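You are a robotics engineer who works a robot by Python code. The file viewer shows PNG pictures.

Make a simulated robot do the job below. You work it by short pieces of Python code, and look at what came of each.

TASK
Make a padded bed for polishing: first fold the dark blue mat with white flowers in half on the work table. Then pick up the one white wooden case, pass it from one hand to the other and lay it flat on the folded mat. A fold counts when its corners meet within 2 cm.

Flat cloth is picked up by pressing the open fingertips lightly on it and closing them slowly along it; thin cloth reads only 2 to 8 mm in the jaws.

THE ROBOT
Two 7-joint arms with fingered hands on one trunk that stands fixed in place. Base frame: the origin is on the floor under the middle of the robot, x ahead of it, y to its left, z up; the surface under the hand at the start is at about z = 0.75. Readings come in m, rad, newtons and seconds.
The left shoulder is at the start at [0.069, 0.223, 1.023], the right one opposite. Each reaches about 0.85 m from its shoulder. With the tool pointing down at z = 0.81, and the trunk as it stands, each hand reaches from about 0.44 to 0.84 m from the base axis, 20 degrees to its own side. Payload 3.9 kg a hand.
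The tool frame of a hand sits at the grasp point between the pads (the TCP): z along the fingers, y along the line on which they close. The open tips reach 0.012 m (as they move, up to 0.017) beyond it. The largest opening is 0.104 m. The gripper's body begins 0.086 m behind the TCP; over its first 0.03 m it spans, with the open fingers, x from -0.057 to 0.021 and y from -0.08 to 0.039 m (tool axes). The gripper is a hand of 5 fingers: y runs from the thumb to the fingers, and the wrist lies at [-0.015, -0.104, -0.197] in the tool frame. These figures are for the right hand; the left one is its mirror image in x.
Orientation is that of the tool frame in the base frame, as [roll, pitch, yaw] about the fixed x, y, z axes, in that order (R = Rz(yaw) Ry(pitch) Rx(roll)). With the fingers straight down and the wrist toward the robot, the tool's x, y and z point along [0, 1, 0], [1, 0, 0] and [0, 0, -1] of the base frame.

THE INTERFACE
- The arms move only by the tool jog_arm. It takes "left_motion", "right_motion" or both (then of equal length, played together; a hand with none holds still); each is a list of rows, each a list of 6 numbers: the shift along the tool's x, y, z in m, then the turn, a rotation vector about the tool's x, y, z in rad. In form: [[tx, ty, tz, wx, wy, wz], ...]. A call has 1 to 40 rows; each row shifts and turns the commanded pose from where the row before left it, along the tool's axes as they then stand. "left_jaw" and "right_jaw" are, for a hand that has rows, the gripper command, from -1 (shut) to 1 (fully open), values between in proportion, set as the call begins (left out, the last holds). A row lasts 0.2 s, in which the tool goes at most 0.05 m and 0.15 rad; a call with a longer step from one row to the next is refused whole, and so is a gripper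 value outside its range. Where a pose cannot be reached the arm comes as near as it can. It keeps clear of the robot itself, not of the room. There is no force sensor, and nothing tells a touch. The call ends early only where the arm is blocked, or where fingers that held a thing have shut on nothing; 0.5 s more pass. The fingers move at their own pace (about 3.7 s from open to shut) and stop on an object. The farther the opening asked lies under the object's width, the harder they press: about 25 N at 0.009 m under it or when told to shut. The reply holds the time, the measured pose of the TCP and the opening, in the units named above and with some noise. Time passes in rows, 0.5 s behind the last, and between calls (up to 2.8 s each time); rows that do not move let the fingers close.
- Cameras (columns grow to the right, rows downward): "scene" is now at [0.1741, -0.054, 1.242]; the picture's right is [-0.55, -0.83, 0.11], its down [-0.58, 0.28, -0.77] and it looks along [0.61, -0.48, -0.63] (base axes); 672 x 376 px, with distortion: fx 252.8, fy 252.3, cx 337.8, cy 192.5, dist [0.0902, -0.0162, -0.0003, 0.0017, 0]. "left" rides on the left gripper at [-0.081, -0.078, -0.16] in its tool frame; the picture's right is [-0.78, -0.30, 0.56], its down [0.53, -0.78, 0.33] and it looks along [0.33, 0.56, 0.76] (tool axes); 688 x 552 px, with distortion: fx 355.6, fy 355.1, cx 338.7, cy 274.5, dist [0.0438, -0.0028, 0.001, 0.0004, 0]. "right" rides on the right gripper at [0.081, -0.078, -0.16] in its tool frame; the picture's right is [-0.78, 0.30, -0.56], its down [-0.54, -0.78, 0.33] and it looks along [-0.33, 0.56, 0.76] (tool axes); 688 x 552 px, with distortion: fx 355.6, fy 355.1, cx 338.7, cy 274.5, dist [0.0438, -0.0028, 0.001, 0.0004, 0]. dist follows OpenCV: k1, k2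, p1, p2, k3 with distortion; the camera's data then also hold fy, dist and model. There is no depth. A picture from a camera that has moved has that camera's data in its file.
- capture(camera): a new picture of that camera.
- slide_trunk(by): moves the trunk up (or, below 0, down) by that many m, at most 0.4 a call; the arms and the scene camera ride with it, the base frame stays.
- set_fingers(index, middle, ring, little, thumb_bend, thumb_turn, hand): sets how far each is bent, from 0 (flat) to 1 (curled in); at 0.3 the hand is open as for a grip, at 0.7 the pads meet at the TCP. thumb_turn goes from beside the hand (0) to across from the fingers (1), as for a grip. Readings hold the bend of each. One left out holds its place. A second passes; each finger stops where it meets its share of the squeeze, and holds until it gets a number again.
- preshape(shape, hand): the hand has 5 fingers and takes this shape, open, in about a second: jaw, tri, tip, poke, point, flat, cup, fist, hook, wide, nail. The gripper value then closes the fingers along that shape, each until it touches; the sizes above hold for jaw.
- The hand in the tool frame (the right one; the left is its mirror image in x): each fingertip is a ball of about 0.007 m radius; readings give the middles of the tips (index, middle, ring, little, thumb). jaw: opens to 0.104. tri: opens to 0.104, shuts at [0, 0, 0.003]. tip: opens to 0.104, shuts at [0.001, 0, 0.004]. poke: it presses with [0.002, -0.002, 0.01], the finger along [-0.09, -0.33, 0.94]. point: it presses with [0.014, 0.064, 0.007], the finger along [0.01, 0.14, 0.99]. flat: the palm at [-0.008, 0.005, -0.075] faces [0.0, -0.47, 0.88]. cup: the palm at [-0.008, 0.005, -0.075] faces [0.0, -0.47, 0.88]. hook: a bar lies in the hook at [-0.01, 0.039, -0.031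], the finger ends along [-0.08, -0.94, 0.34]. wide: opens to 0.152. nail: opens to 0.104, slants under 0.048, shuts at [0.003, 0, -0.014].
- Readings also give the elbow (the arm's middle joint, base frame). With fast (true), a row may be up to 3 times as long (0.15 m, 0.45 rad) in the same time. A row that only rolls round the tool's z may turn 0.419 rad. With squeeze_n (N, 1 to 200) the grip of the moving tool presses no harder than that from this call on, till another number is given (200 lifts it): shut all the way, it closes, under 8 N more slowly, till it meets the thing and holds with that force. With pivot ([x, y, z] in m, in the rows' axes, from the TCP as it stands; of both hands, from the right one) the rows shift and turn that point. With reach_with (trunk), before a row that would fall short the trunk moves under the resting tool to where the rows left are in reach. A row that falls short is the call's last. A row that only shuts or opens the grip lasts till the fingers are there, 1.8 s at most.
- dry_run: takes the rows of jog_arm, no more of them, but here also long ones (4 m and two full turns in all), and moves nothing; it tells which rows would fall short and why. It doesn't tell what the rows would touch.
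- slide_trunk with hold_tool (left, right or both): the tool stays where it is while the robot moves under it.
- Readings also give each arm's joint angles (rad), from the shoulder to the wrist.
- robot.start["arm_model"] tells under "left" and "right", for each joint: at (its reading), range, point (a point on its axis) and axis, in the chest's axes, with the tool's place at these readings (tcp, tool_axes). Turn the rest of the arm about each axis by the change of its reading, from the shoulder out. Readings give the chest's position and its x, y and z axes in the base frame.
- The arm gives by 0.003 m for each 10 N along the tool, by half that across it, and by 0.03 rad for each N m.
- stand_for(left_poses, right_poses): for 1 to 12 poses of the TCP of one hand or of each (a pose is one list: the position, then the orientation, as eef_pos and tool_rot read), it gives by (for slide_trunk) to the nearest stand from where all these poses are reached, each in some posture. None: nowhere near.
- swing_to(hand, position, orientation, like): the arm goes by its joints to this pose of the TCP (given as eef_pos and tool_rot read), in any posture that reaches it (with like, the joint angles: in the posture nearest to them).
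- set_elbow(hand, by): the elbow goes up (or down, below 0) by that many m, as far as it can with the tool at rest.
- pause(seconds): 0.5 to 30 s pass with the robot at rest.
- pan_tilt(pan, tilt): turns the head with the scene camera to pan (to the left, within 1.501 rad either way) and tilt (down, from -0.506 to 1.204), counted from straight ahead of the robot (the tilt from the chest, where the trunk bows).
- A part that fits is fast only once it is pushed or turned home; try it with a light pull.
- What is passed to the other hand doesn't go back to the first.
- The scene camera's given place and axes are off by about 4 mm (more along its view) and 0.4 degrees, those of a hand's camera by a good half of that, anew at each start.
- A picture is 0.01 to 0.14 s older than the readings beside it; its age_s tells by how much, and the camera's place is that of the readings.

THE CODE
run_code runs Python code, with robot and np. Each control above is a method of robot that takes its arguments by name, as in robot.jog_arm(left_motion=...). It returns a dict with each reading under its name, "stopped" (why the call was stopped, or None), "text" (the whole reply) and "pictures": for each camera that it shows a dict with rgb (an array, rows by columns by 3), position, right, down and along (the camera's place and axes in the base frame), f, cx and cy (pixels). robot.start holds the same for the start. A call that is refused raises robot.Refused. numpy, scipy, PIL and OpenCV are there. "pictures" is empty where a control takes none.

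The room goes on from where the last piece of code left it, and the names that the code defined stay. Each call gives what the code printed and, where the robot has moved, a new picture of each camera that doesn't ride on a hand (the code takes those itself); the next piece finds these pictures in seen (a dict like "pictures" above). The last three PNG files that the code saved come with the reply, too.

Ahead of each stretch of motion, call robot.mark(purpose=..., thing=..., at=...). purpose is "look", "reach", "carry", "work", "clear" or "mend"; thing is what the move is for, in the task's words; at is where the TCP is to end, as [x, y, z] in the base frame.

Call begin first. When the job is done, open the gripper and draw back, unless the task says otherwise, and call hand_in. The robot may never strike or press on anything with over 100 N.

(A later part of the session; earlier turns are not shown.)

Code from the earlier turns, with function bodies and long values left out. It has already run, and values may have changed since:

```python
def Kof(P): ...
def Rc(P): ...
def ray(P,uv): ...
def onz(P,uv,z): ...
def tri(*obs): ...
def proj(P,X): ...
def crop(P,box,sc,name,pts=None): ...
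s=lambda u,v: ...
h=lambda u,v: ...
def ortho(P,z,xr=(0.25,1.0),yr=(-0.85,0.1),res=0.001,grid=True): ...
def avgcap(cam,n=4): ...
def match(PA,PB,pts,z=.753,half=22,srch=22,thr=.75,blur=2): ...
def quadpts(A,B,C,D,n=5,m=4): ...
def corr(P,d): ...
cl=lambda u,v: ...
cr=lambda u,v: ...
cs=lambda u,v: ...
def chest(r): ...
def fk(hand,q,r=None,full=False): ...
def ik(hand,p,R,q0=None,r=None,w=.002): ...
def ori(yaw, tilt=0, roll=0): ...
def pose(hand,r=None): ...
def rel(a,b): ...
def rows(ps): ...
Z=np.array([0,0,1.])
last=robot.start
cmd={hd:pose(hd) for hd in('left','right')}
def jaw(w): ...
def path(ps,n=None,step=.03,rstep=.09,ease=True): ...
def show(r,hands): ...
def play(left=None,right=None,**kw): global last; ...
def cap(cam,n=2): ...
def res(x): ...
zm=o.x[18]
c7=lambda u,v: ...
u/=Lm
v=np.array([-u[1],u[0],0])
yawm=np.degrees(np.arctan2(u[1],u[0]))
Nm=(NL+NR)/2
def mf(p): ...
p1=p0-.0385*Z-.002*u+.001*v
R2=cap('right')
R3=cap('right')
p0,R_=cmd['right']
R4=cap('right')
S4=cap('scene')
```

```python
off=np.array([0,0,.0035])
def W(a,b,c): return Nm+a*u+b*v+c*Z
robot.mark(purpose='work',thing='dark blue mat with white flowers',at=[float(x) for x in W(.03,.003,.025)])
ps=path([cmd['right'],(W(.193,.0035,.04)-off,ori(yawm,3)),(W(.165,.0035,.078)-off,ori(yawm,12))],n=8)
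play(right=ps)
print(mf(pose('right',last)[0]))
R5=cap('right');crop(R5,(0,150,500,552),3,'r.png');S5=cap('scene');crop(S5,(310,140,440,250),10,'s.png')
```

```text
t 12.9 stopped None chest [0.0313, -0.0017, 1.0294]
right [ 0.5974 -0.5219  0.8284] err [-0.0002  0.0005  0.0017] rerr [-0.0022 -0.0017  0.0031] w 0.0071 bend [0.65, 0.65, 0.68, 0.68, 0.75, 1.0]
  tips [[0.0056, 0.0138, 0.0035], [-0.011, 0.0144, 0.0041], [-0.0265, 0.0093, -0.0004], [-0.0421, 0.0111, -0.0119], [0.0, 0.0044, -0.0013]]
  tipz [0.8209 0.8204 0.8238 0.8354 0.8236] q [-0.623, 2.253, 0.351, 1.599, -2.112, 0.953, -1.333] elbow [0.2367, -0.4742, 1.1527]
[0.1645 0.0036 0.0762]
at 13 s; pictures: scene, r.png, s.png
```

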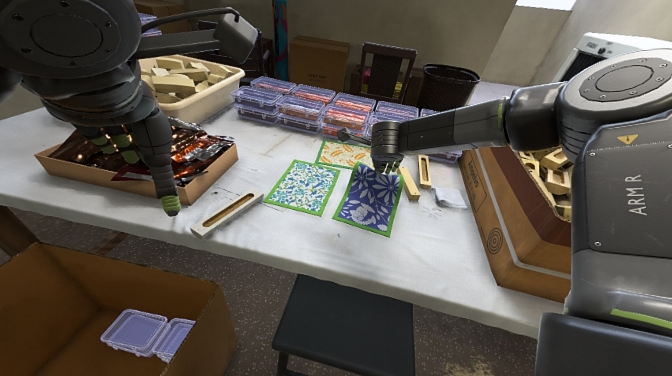

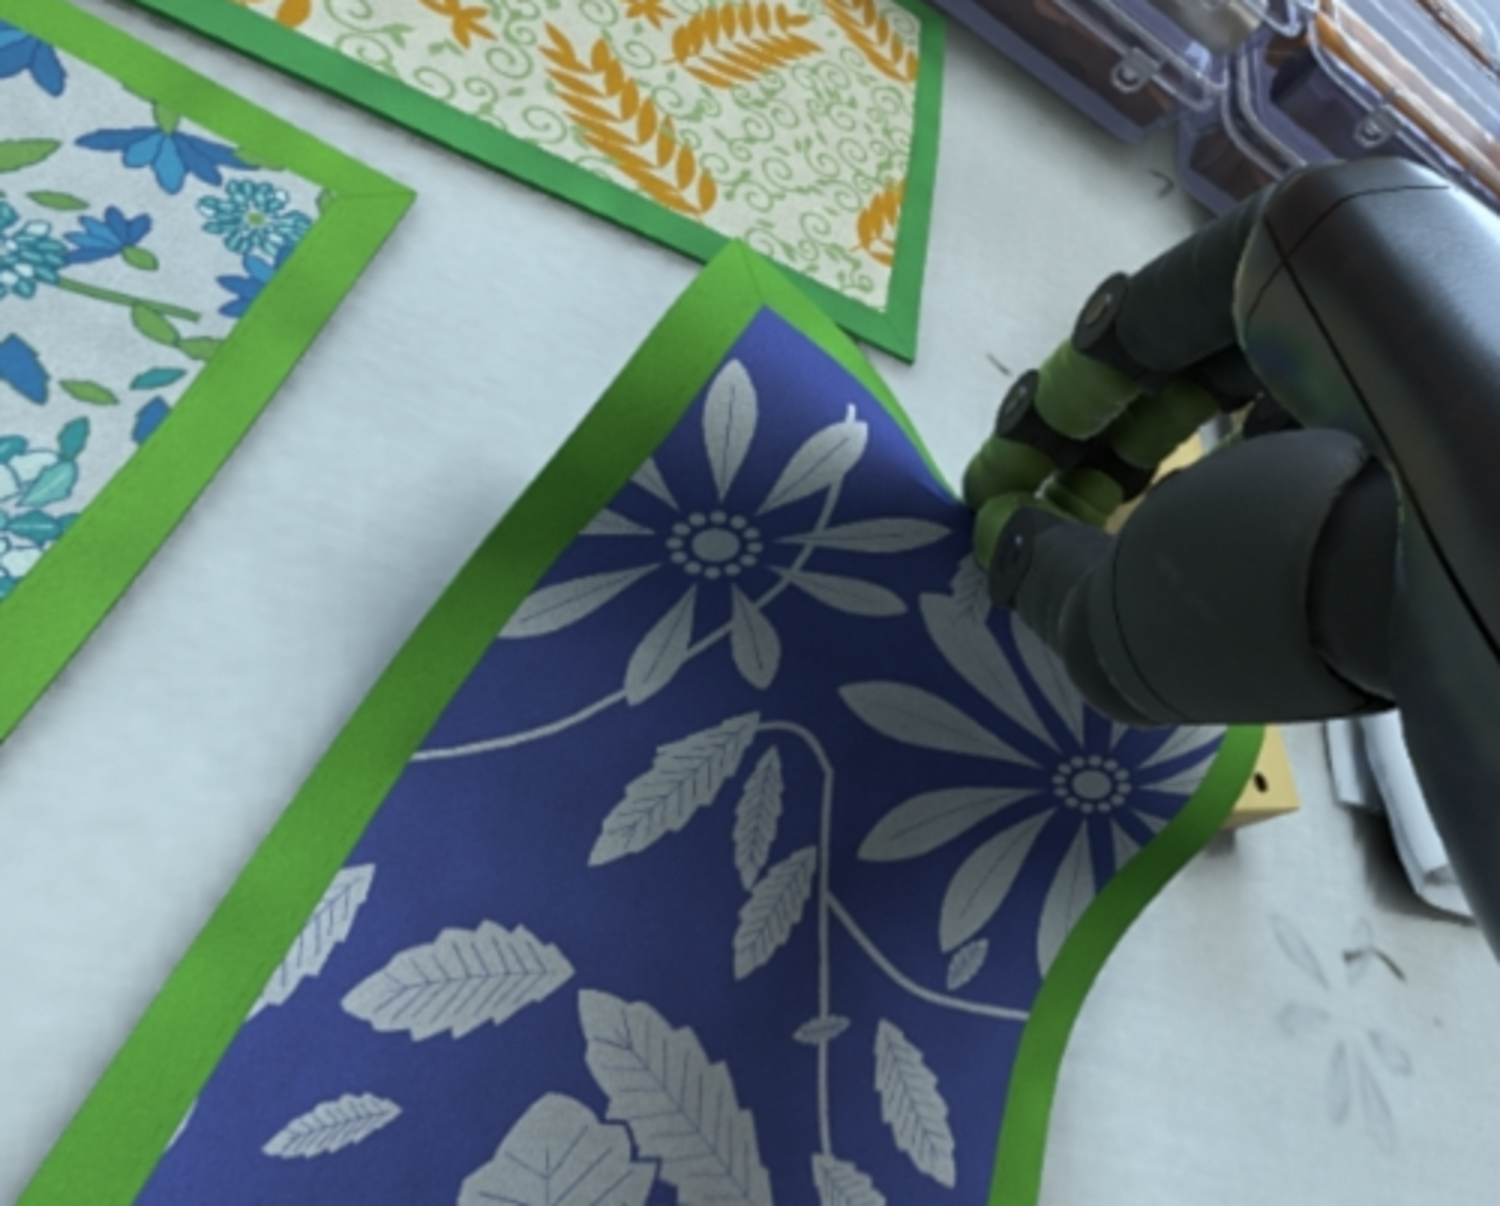

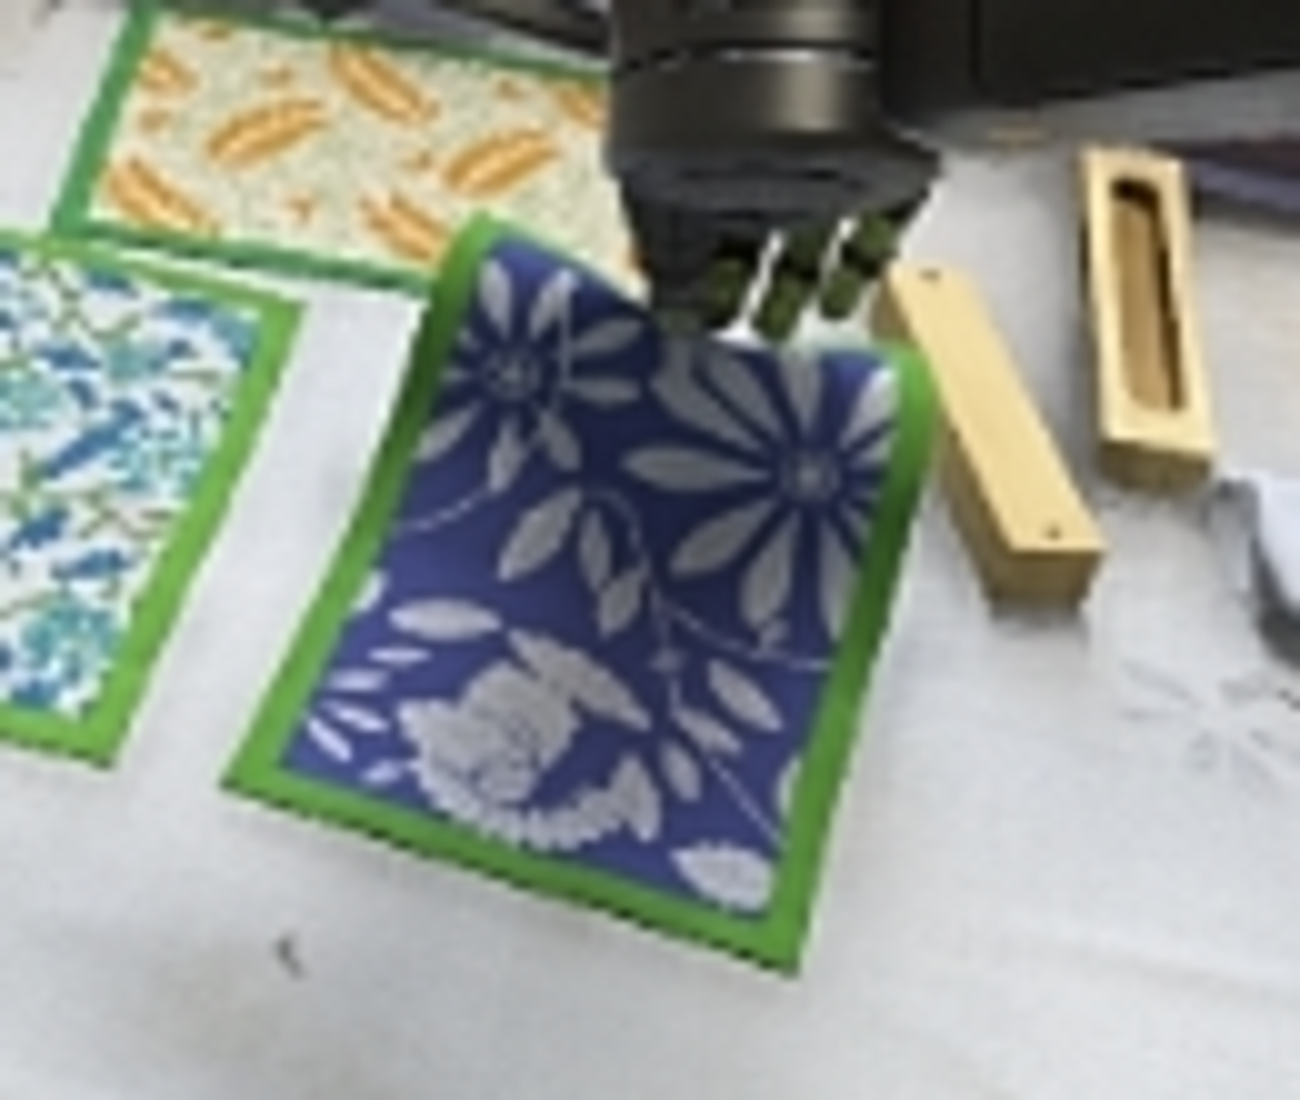

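```python
c10=lambda u,v:(310+u/10-.5,140+v/10-.5)
print('near corners',mf(onz(S5,c10(222,783),zm)),mf(onz(S5,c10(797,975),zm)))
print('leaf tip',mf(onz(R3,(150+722/4-.5,200+462/4-.5),zm)))
ps=path([cmd['right'],(W(.125,.0035,.09)-off,ori(yawm,24)),(W(.08,.0035,.072)-off,ori(yawm,35)),(W(.045,.0035,.042)-off,ori(yawm,43))],n=13)
d=robot.dry_run(right_motion=rows(ps+[(W(.022,.0035,.02)-off,ori(yawm,45))]))['text'];print(d)
if d.startswith('every row'):
    play(right=ps)
    print(mf(pose('right',last)[0]))
    R6=cap('right');crop(R6,(0,150,500,552),3,'r.png');S6=cap('scene');crop(S6,(310,140,440,250),10,'s.png')
```

```text
near corners [ 0.0038  0.0785 -0.    ] [ 0.0031 -0.0794  0.    ]
leaf tip [0.2165 0.0042 0.    ]
every row is in reach
right fingertips at the last pose, as now bent (base frame): [[0.52, -0.416, 0.778], [0.507, -0.426, 0.777], [0.491, -0.432, 0.777], [0.475, -0.435, 0.787], [0.51, -0.412, 0.774]]
t 14.9 stopped stopped in row 9 (right hand): the held thing left the tool; the commanded pose is now the measured one chest [0.0328, -0.0021, 1.0286]
right [ 0.5467 -0.4612  0.8275] err [ 0.0229 -0.0334  0.0368] rerr [ 0.1709  0.0024 -0.0015] w 0.0003 bend [0.69, 0.71, 0.71, 0.71, 0.7, 1.0]
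  tips [[0.0062, 0.0077, 0.004], [-0.0113, 0.0047, 0.0041], [-0.0275, 0.0031, -0.0002], [-0.0425, 0.0057, -0.0117], [-0.0003, -0.0049, 0.0025]]
  tipz [0.8214 0.8196 0.8223 0.8334 0.8157] q [-0.67, 2.313, 0.318, 2.035, -2.602, 1.442, -0.766] elbow [0.2533, -0.4595, 1.1525]
time: 14.9
left_eef_pos: [0.5032, -0.0359, 1.0215]
left_tool_rot: [-3.139, -0.003, 1.57]
left_width: 0.1036
left_shape: jaw
left_bend: [0.3, 0.3, 0.3, 0.3, 0.3, 0.97]
left_fingertips: [[-0.0063, 0.0583, 0.0033], [0.0111, 0.0586, 0.0033], [0.0278, 0.0595, -0.0004], [0.0433, 0.0573, -0.0179], [0.0001, -0.0584, 0.0019]]
left_joint angles: [1.888, 0.113, -1.045, 1.67, 1.028, -2.016, 1.286]
left_elbow: [0.3951, 0.2415, 1.0687]
right_eef_pos: [0.5467, -0.4612, 0.8275]
right_tool_rot: [2.562, -0.001, 0.666]
right_width: 0.0003
right_shape: jaw
right_bend: [0.69, 0.71, 0.71, 0.71, 0.7, 1.0]
right_fingertips: [[0.0062, 0.0077, 0.004], [-0.0113, 0.0047, 0.0041], [-0.0275, 0.0031, -0.0002], [-0.0425, 0.0057, -0.0117], [-0.0003, -0.0049, 0.0025]]
right_joint angles: [-0.67, 2.313, 0.318, 2.035, -2.602, 1.442, -0.766]
right_elbow: [0.2533, -0.4595, 1.1525]
right joints allow a turn about the tool's z of: [4.712, -0.349]
trunk travel left (down, up): [-0.15, 0.241]
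chest position: [0.0328, -0.0021, 1.0286]
chest axes: [[0.978, 0.0003, -0.2084], [0.0, 1.0, 0.0015], [0.2084, -0.0015, 0.978]]
head pan, tilt: [-0.592, 0.513]
stopped in row 9 (right hand): the held thing left the tool; the commanded pose is now the measured one
[0.0854 0.001  0.0753]
at 15 s; pictures: scene, r.png, s.png
```

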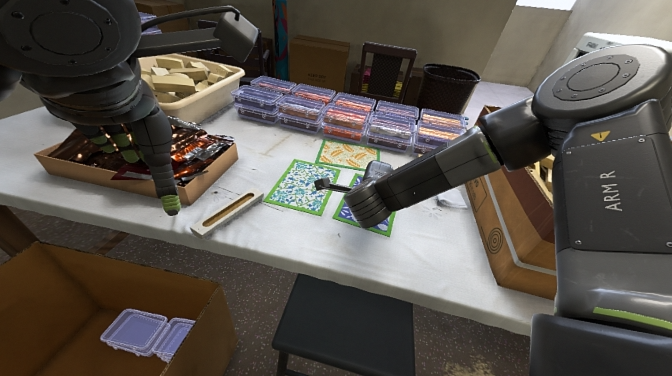

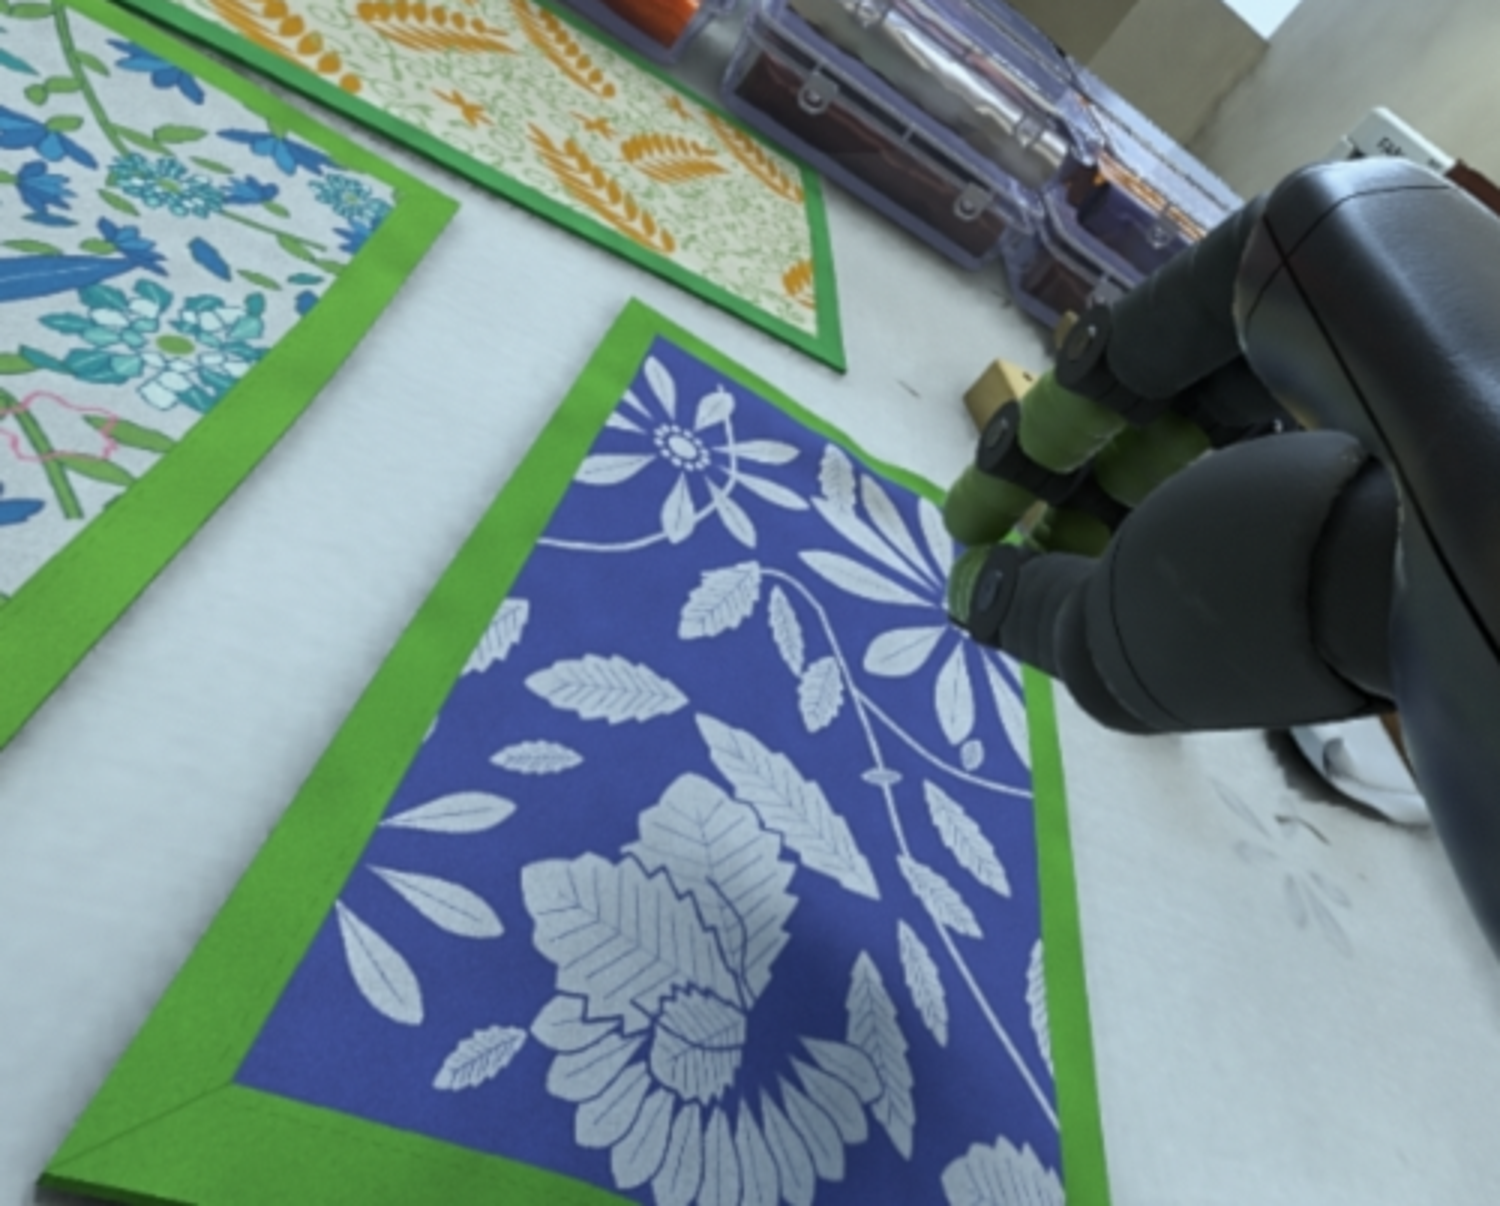

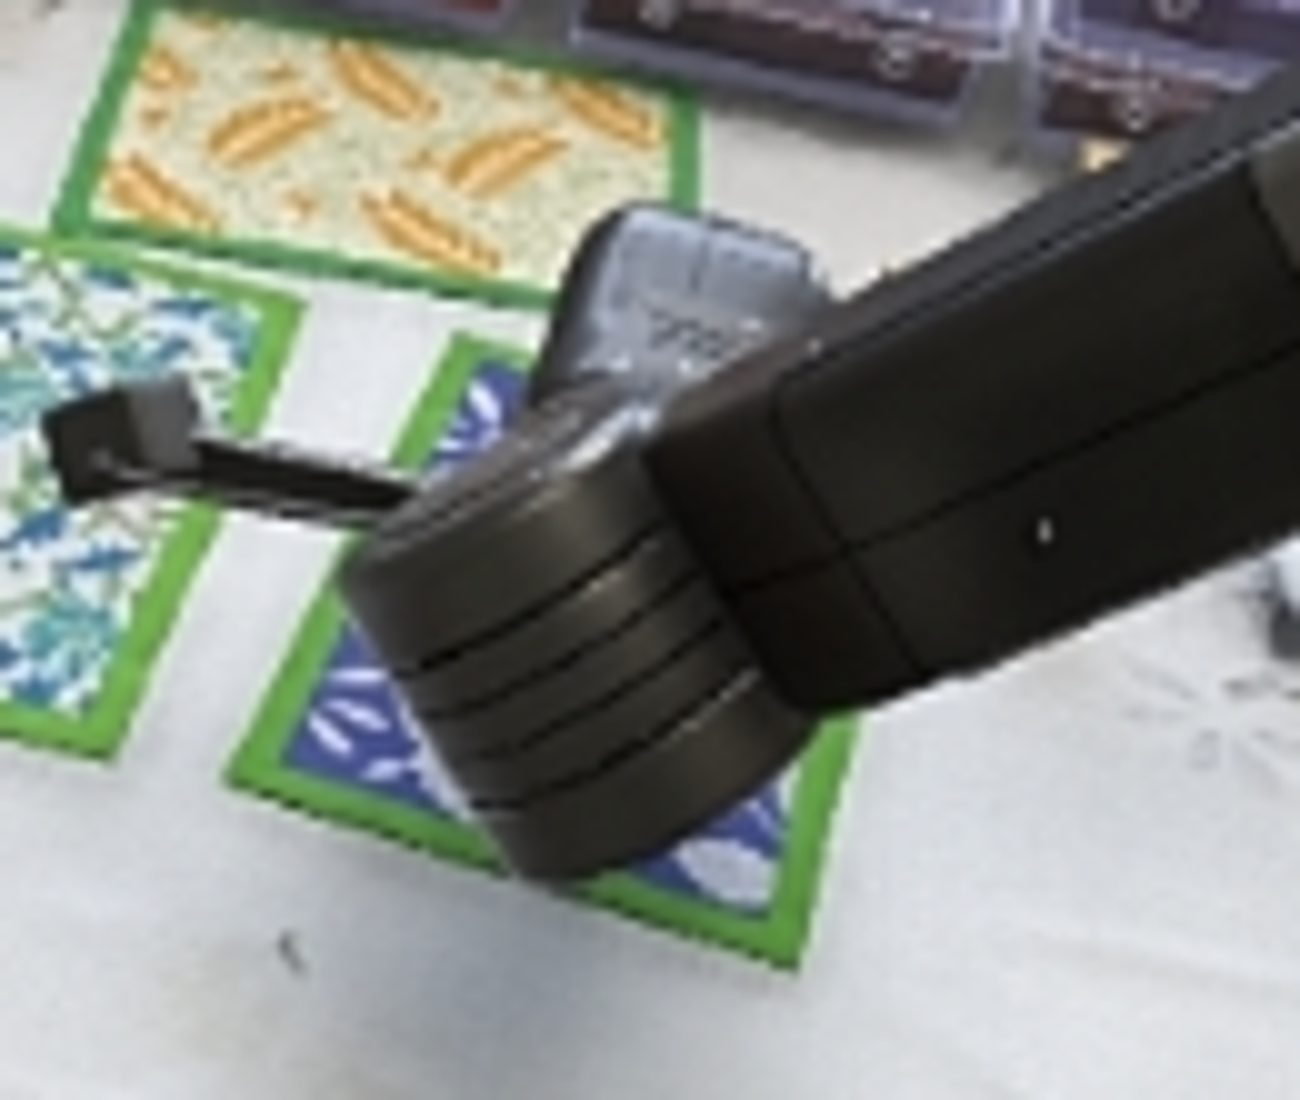

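```python
c3=lambda u,v:(u/3-.5,150+v/3-.5)
print('FL',mf(onz(R6,c3(633,297),zm)),'NL',mf(onz(R6,c3(38,1178),zm)),'edge',mf(onz(R6,c3(850,438),zm)),mf(onz(R6,c3(940,488),zm)))
cmd['right']=pose('right',last)
robot.mark(purpose='mend',thing='dark blue mat with white flowers',at=[float(x) for x in W(.19,.003,.01)])
ps=path([cmd['right'],(W(.165,.003,.055),ori(yawm,8)),(W(.19,.003,.024),ori(yawm,.7))],n=11)
play(right=ps,right_jaw=jaw(.054))
print(mf(pose('right',last)[0]))
R7=cap('right');crop(R7,(0,150,500,552),3,'r.png');S7=cap('scene');crop(S7,(310,140,440,250),10,'s.png')
```

```text
FL [0.2397 0.0783 0.    ] NL [0.003  0.0789 0.    ] edge [ 0.2359 -0.0022  0.    ] [ 0.2395 -0.0393  0.    ]
t 17.6 stopped None chest [0.0319, -0.0019, 1.0297]
right [ 0.6135 -0.5431  0.776 ] err [ 0.0009 -0.0007 -0.0002] rerr [ 0.0026 -0.      0.0023] w 0.0539 bend [0.49, 0.49, 0.5, 0.49, 0.49, 1.0]
  tips [[0.0058, 0.0339, 0.0036], [-0.0106, 0.0345, 0.0038], [-0.0269, 0.0343, 0.0003], [-0.0432, 0.0363, -0.0119], [-0.0001, -0.0353, 0.0036]]
  tipz [0.7657 0.7655 0.769  0.7812 0.7651] q [-0.819, 2.279, 0.421, 1.3, -1.752, 0.796, -1.67] elbow [0.2621, -0.467, 1.1187]
[0.1911 0.0032 0.0238]
at 18 s; pictures: scene, r.png, s.png
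```

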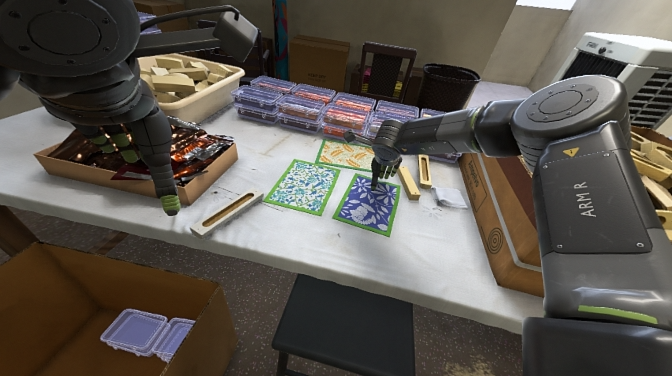

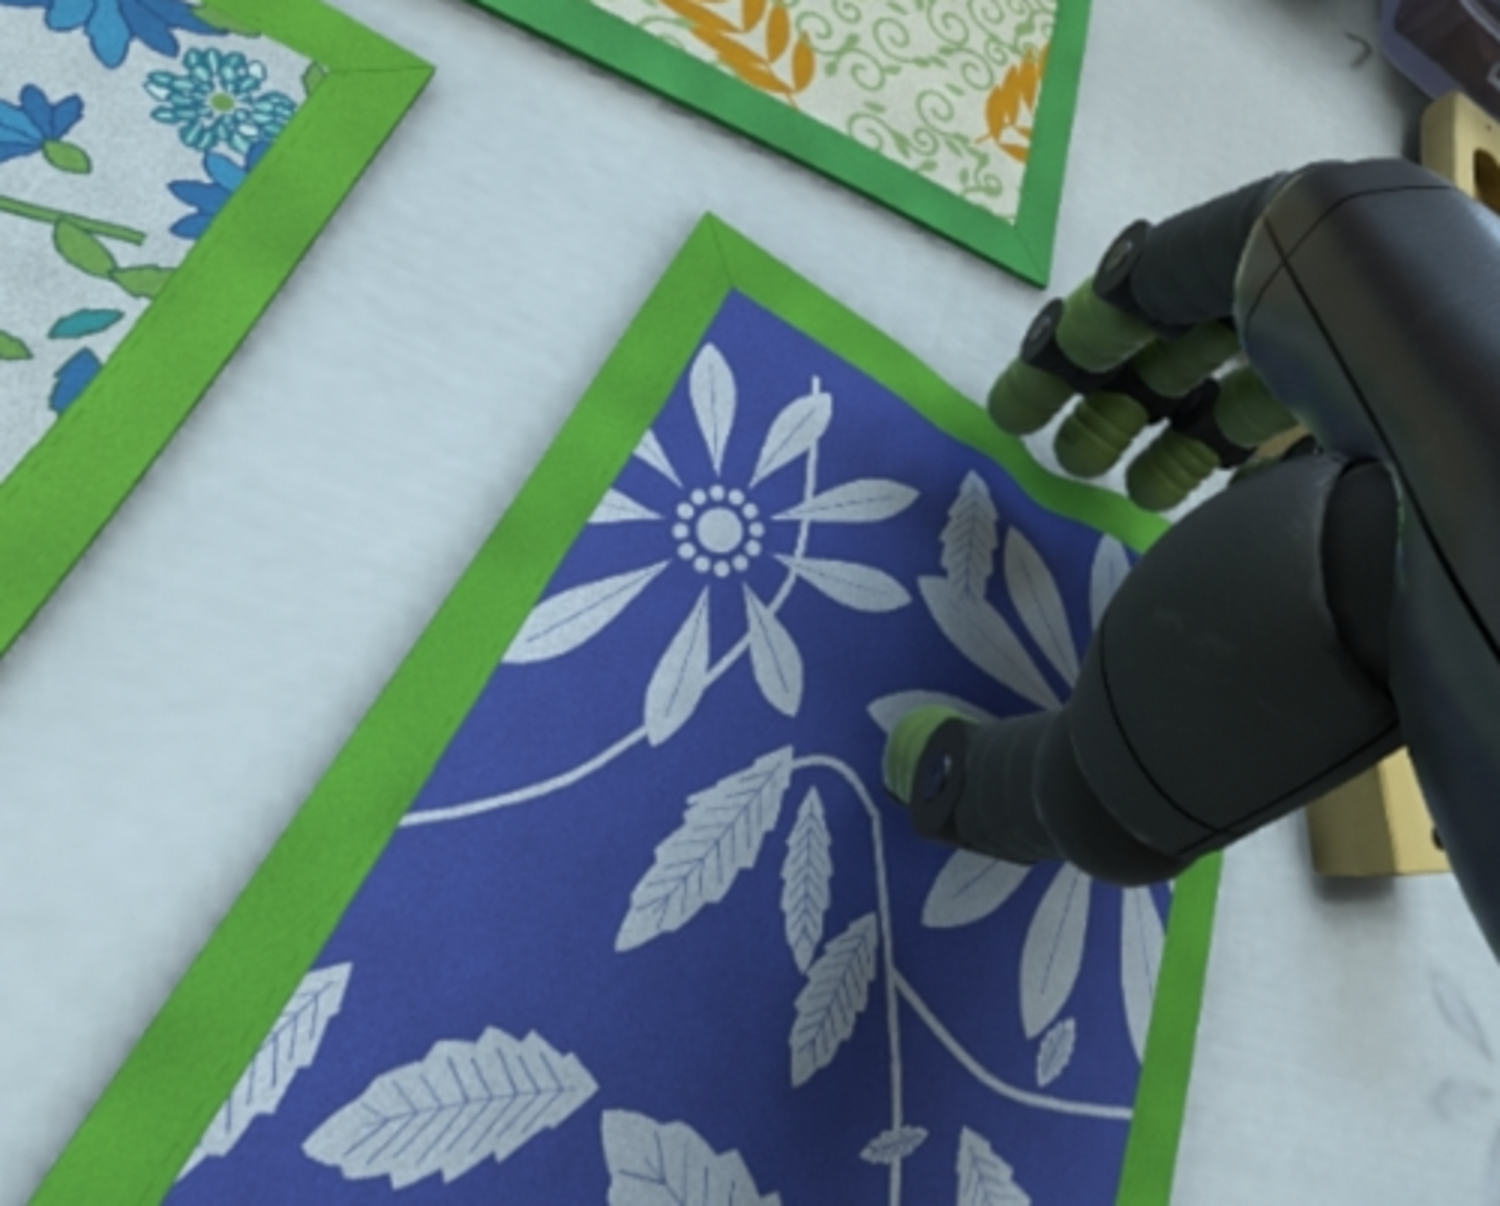

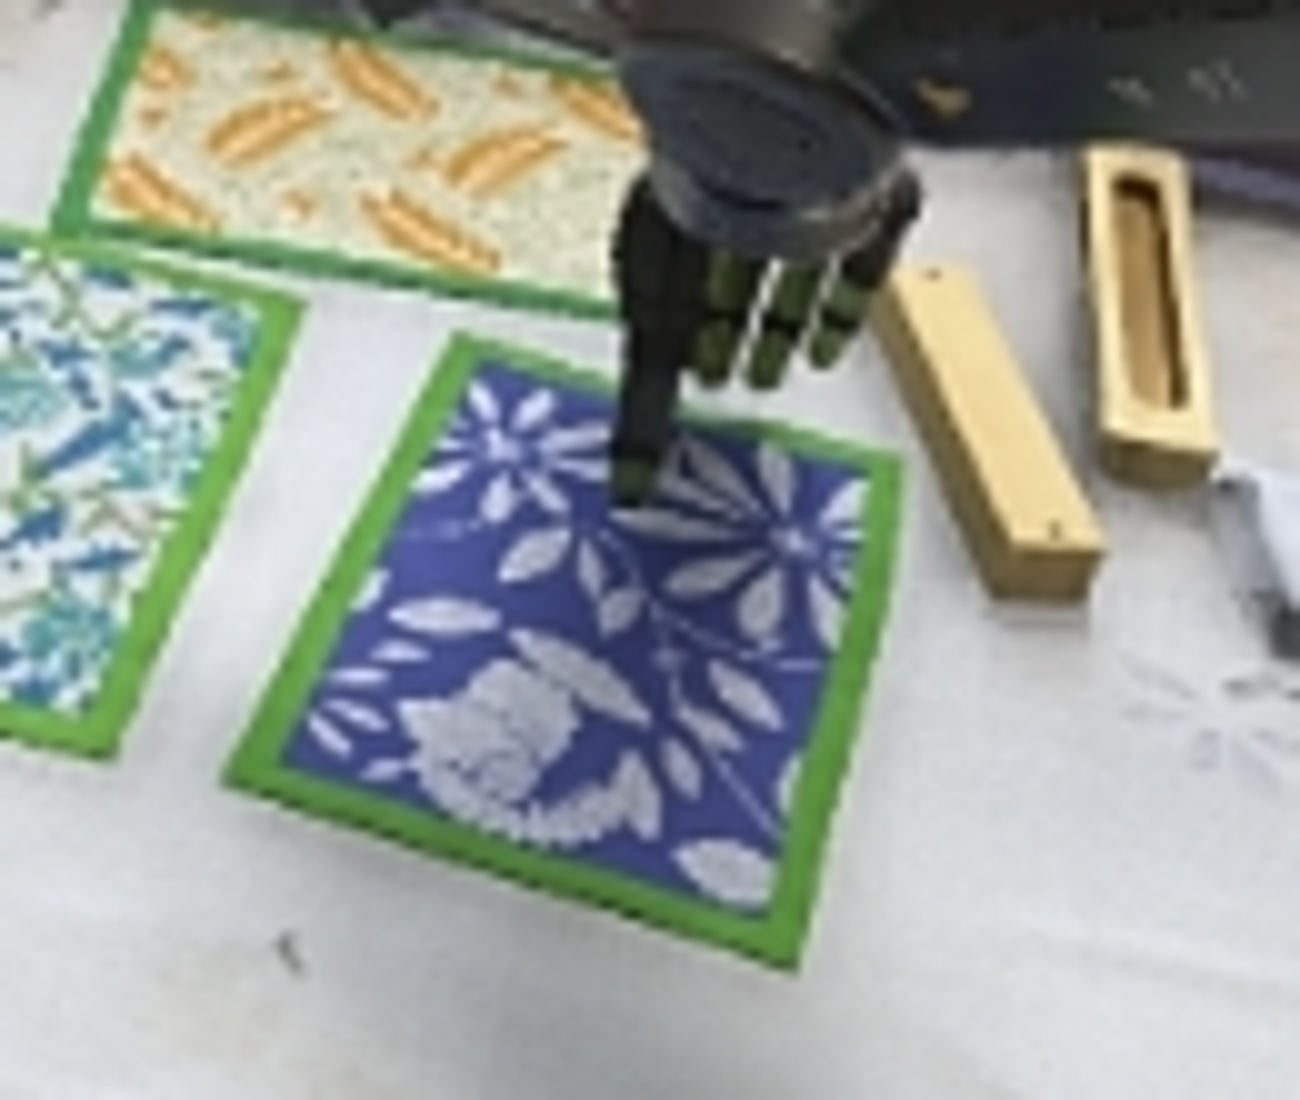

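```python
p0,R_=cmd['right']
play(right=path([cmd['right'],(p0-.0152*Z,R_)],n=4))
p0,R_=cmd['right']
play(right=path([cmd['right'],(p0-.0003*Z,ori(yawm,1.2))],n=4),right_jaw=jaw(.028))
print(mf(pose('right',last)[0]))
R8=cap('right');crop(R8,(0,150,500,552),3,'r.png');S8=cap('scene');crop(S8,(310,140,440,250),10,'s.png')
```

```text
t 18.6 stopped None chest [0.0312, -0.0028, 1.0296]
right [ 0.6137 -0.5424  0.7632] err [0.0011 0.     0.0022] rerr [-0.0044 -0.0001  0.0043] w 0.0539 bend [0.49, 0.49, 0.5, 0.49, 0.49, 1.0]
  tips [[0.0058, 0.0339, 0.0036], [-0.0106, 0.0345, 0.0038], [-0.0269, 0.0343, 0.0003], [-0.0432, 0.0363, -0.0119], [-0.0012, -0.0347, 0.0023]]
  tipz [0.7532 0.753  0.7565 0.7687 0.7533] q [-0.857, 2.29, 0.417, 1.29, -1.77, 0.77, -1.635] elbow [0.2716, -0.4665, 1.1146]
t 19.9 stopped None chest [0.0323, -0.0026, 1.0292]
right [ 0.614  -0.5425  0.7615] err [ 0.0014 -0.0001  0.0008] rerr [-0.0036 -0.001   0.0013] w 0.0226 bend [0.69, 0.64, 0.64, 0.65, 0.63, 1.0]
  tips [[0.0066, 0.0118, 0.0022], [-0.0107, 0.016, 0.0025], [-0.0266, 0.0145, 0.0002], [-0.0416, 0.0159, -0.0121], [0.0007, -0.0064, -0.0014]]
  tipz [0.7526 0.7524 0.7547 0.767  0.7557] q [-0.857, 2.295, 0.412, 1.295, -1.785, 0.768, -1.618] elbow [0.2717, -0.4616, 1.115]
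[0.1909 0.004  0.0093]
at 21 s; pictures: scene, r.png, s.png
```

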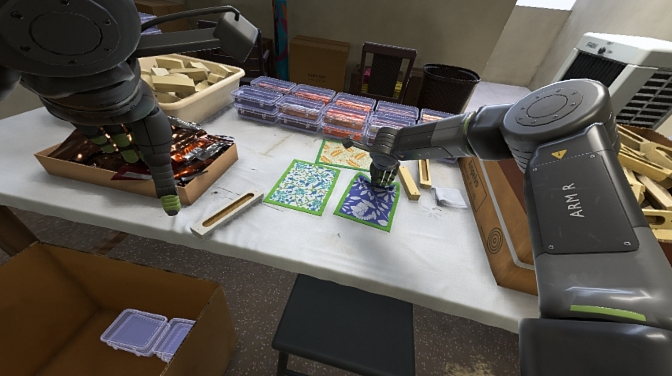

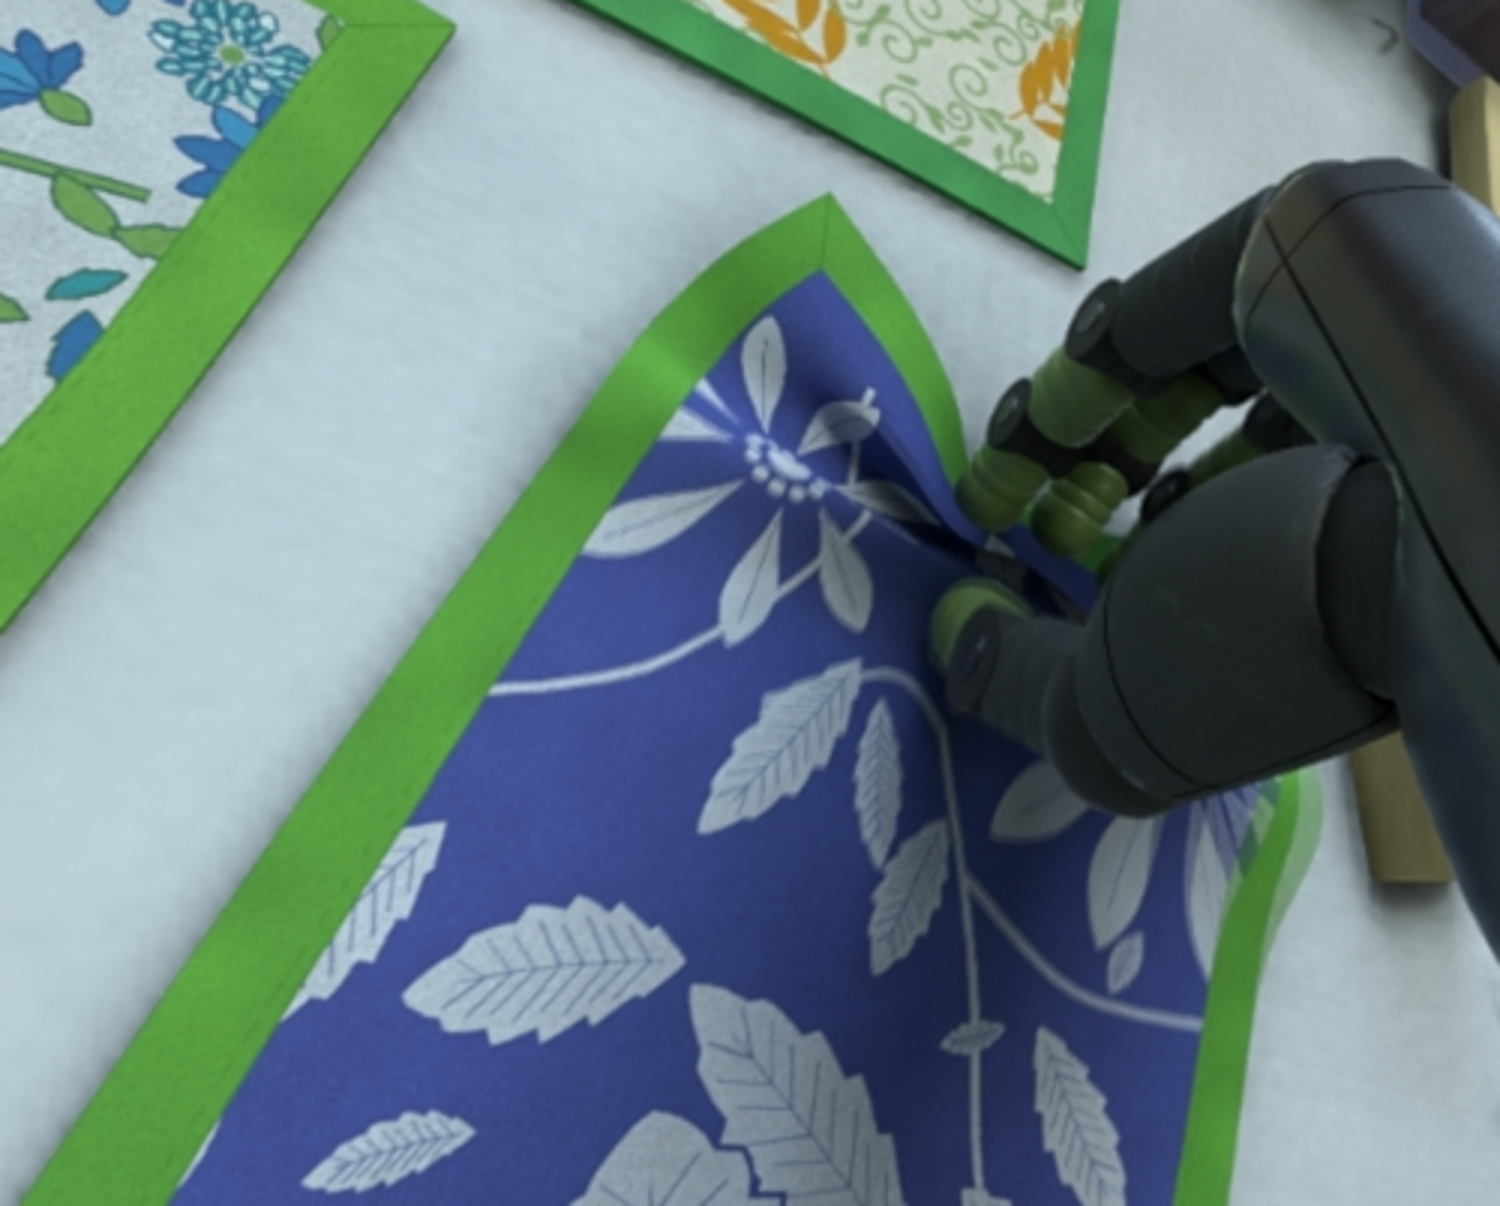

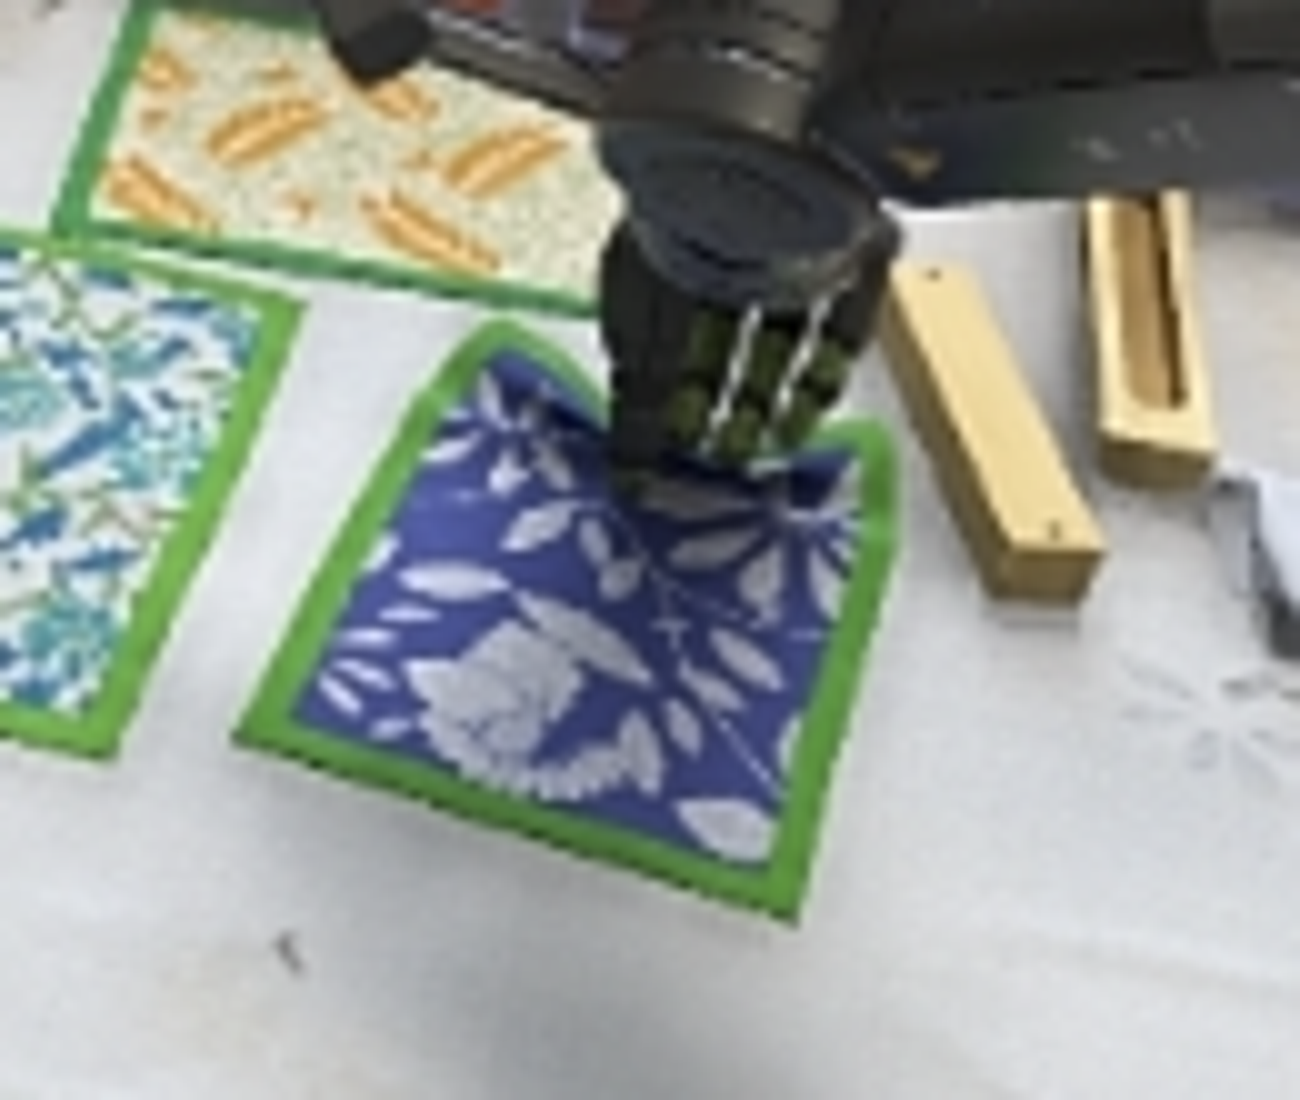

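```python
R8=cap('right');crop(R8,(180,200,480,470),4,'l.png')
p0,R_=cmd['right'];tg=(p0-.0012*Z,R_)
play(right=path([cmd['right'],tg],n=2)+[tg]*3,right_jaw=-1)
print(mf(pose('right',last)[0]))
S9=cap('scene');crop(S9,(310,140,440,250),10,'s.png');R9=cap('right');crop(R9,(180,200,480,470),4,'r.png');
```

```text
t 22.4 stopped None chest [0.0316, -0.001, 1.0297]
right [ 0.6138 -0.5417  0.7651] err [0.0012 0.0007 0.0056] rerr [-0.0057  0.003   0.0014] w 0.0009 bend [0.7, 0.71, 0.71, 0.71, 0.7, 1.0]
  tips [[0.012, 0.0054, 0.0031], [-0.0107, 0.0049, 0.0033], [-0.0276, 0.0021, 0.0004], [-0.0424, 0.0042, -0.012], [0.0016, -0.0004, 0.0002]]
  tipz [0.7552 0.7549 0.7577 0.7701 0.7579] q [-0.855, 2.295, 0.414, 1.293, -1.785, 0.766, -1.618] elbow [0.2733, -0.4629, 1.1173]
[0.1902 0.0043 0.0129]
at 22 s; pictures: scene, l.png, s.png, r.png
```

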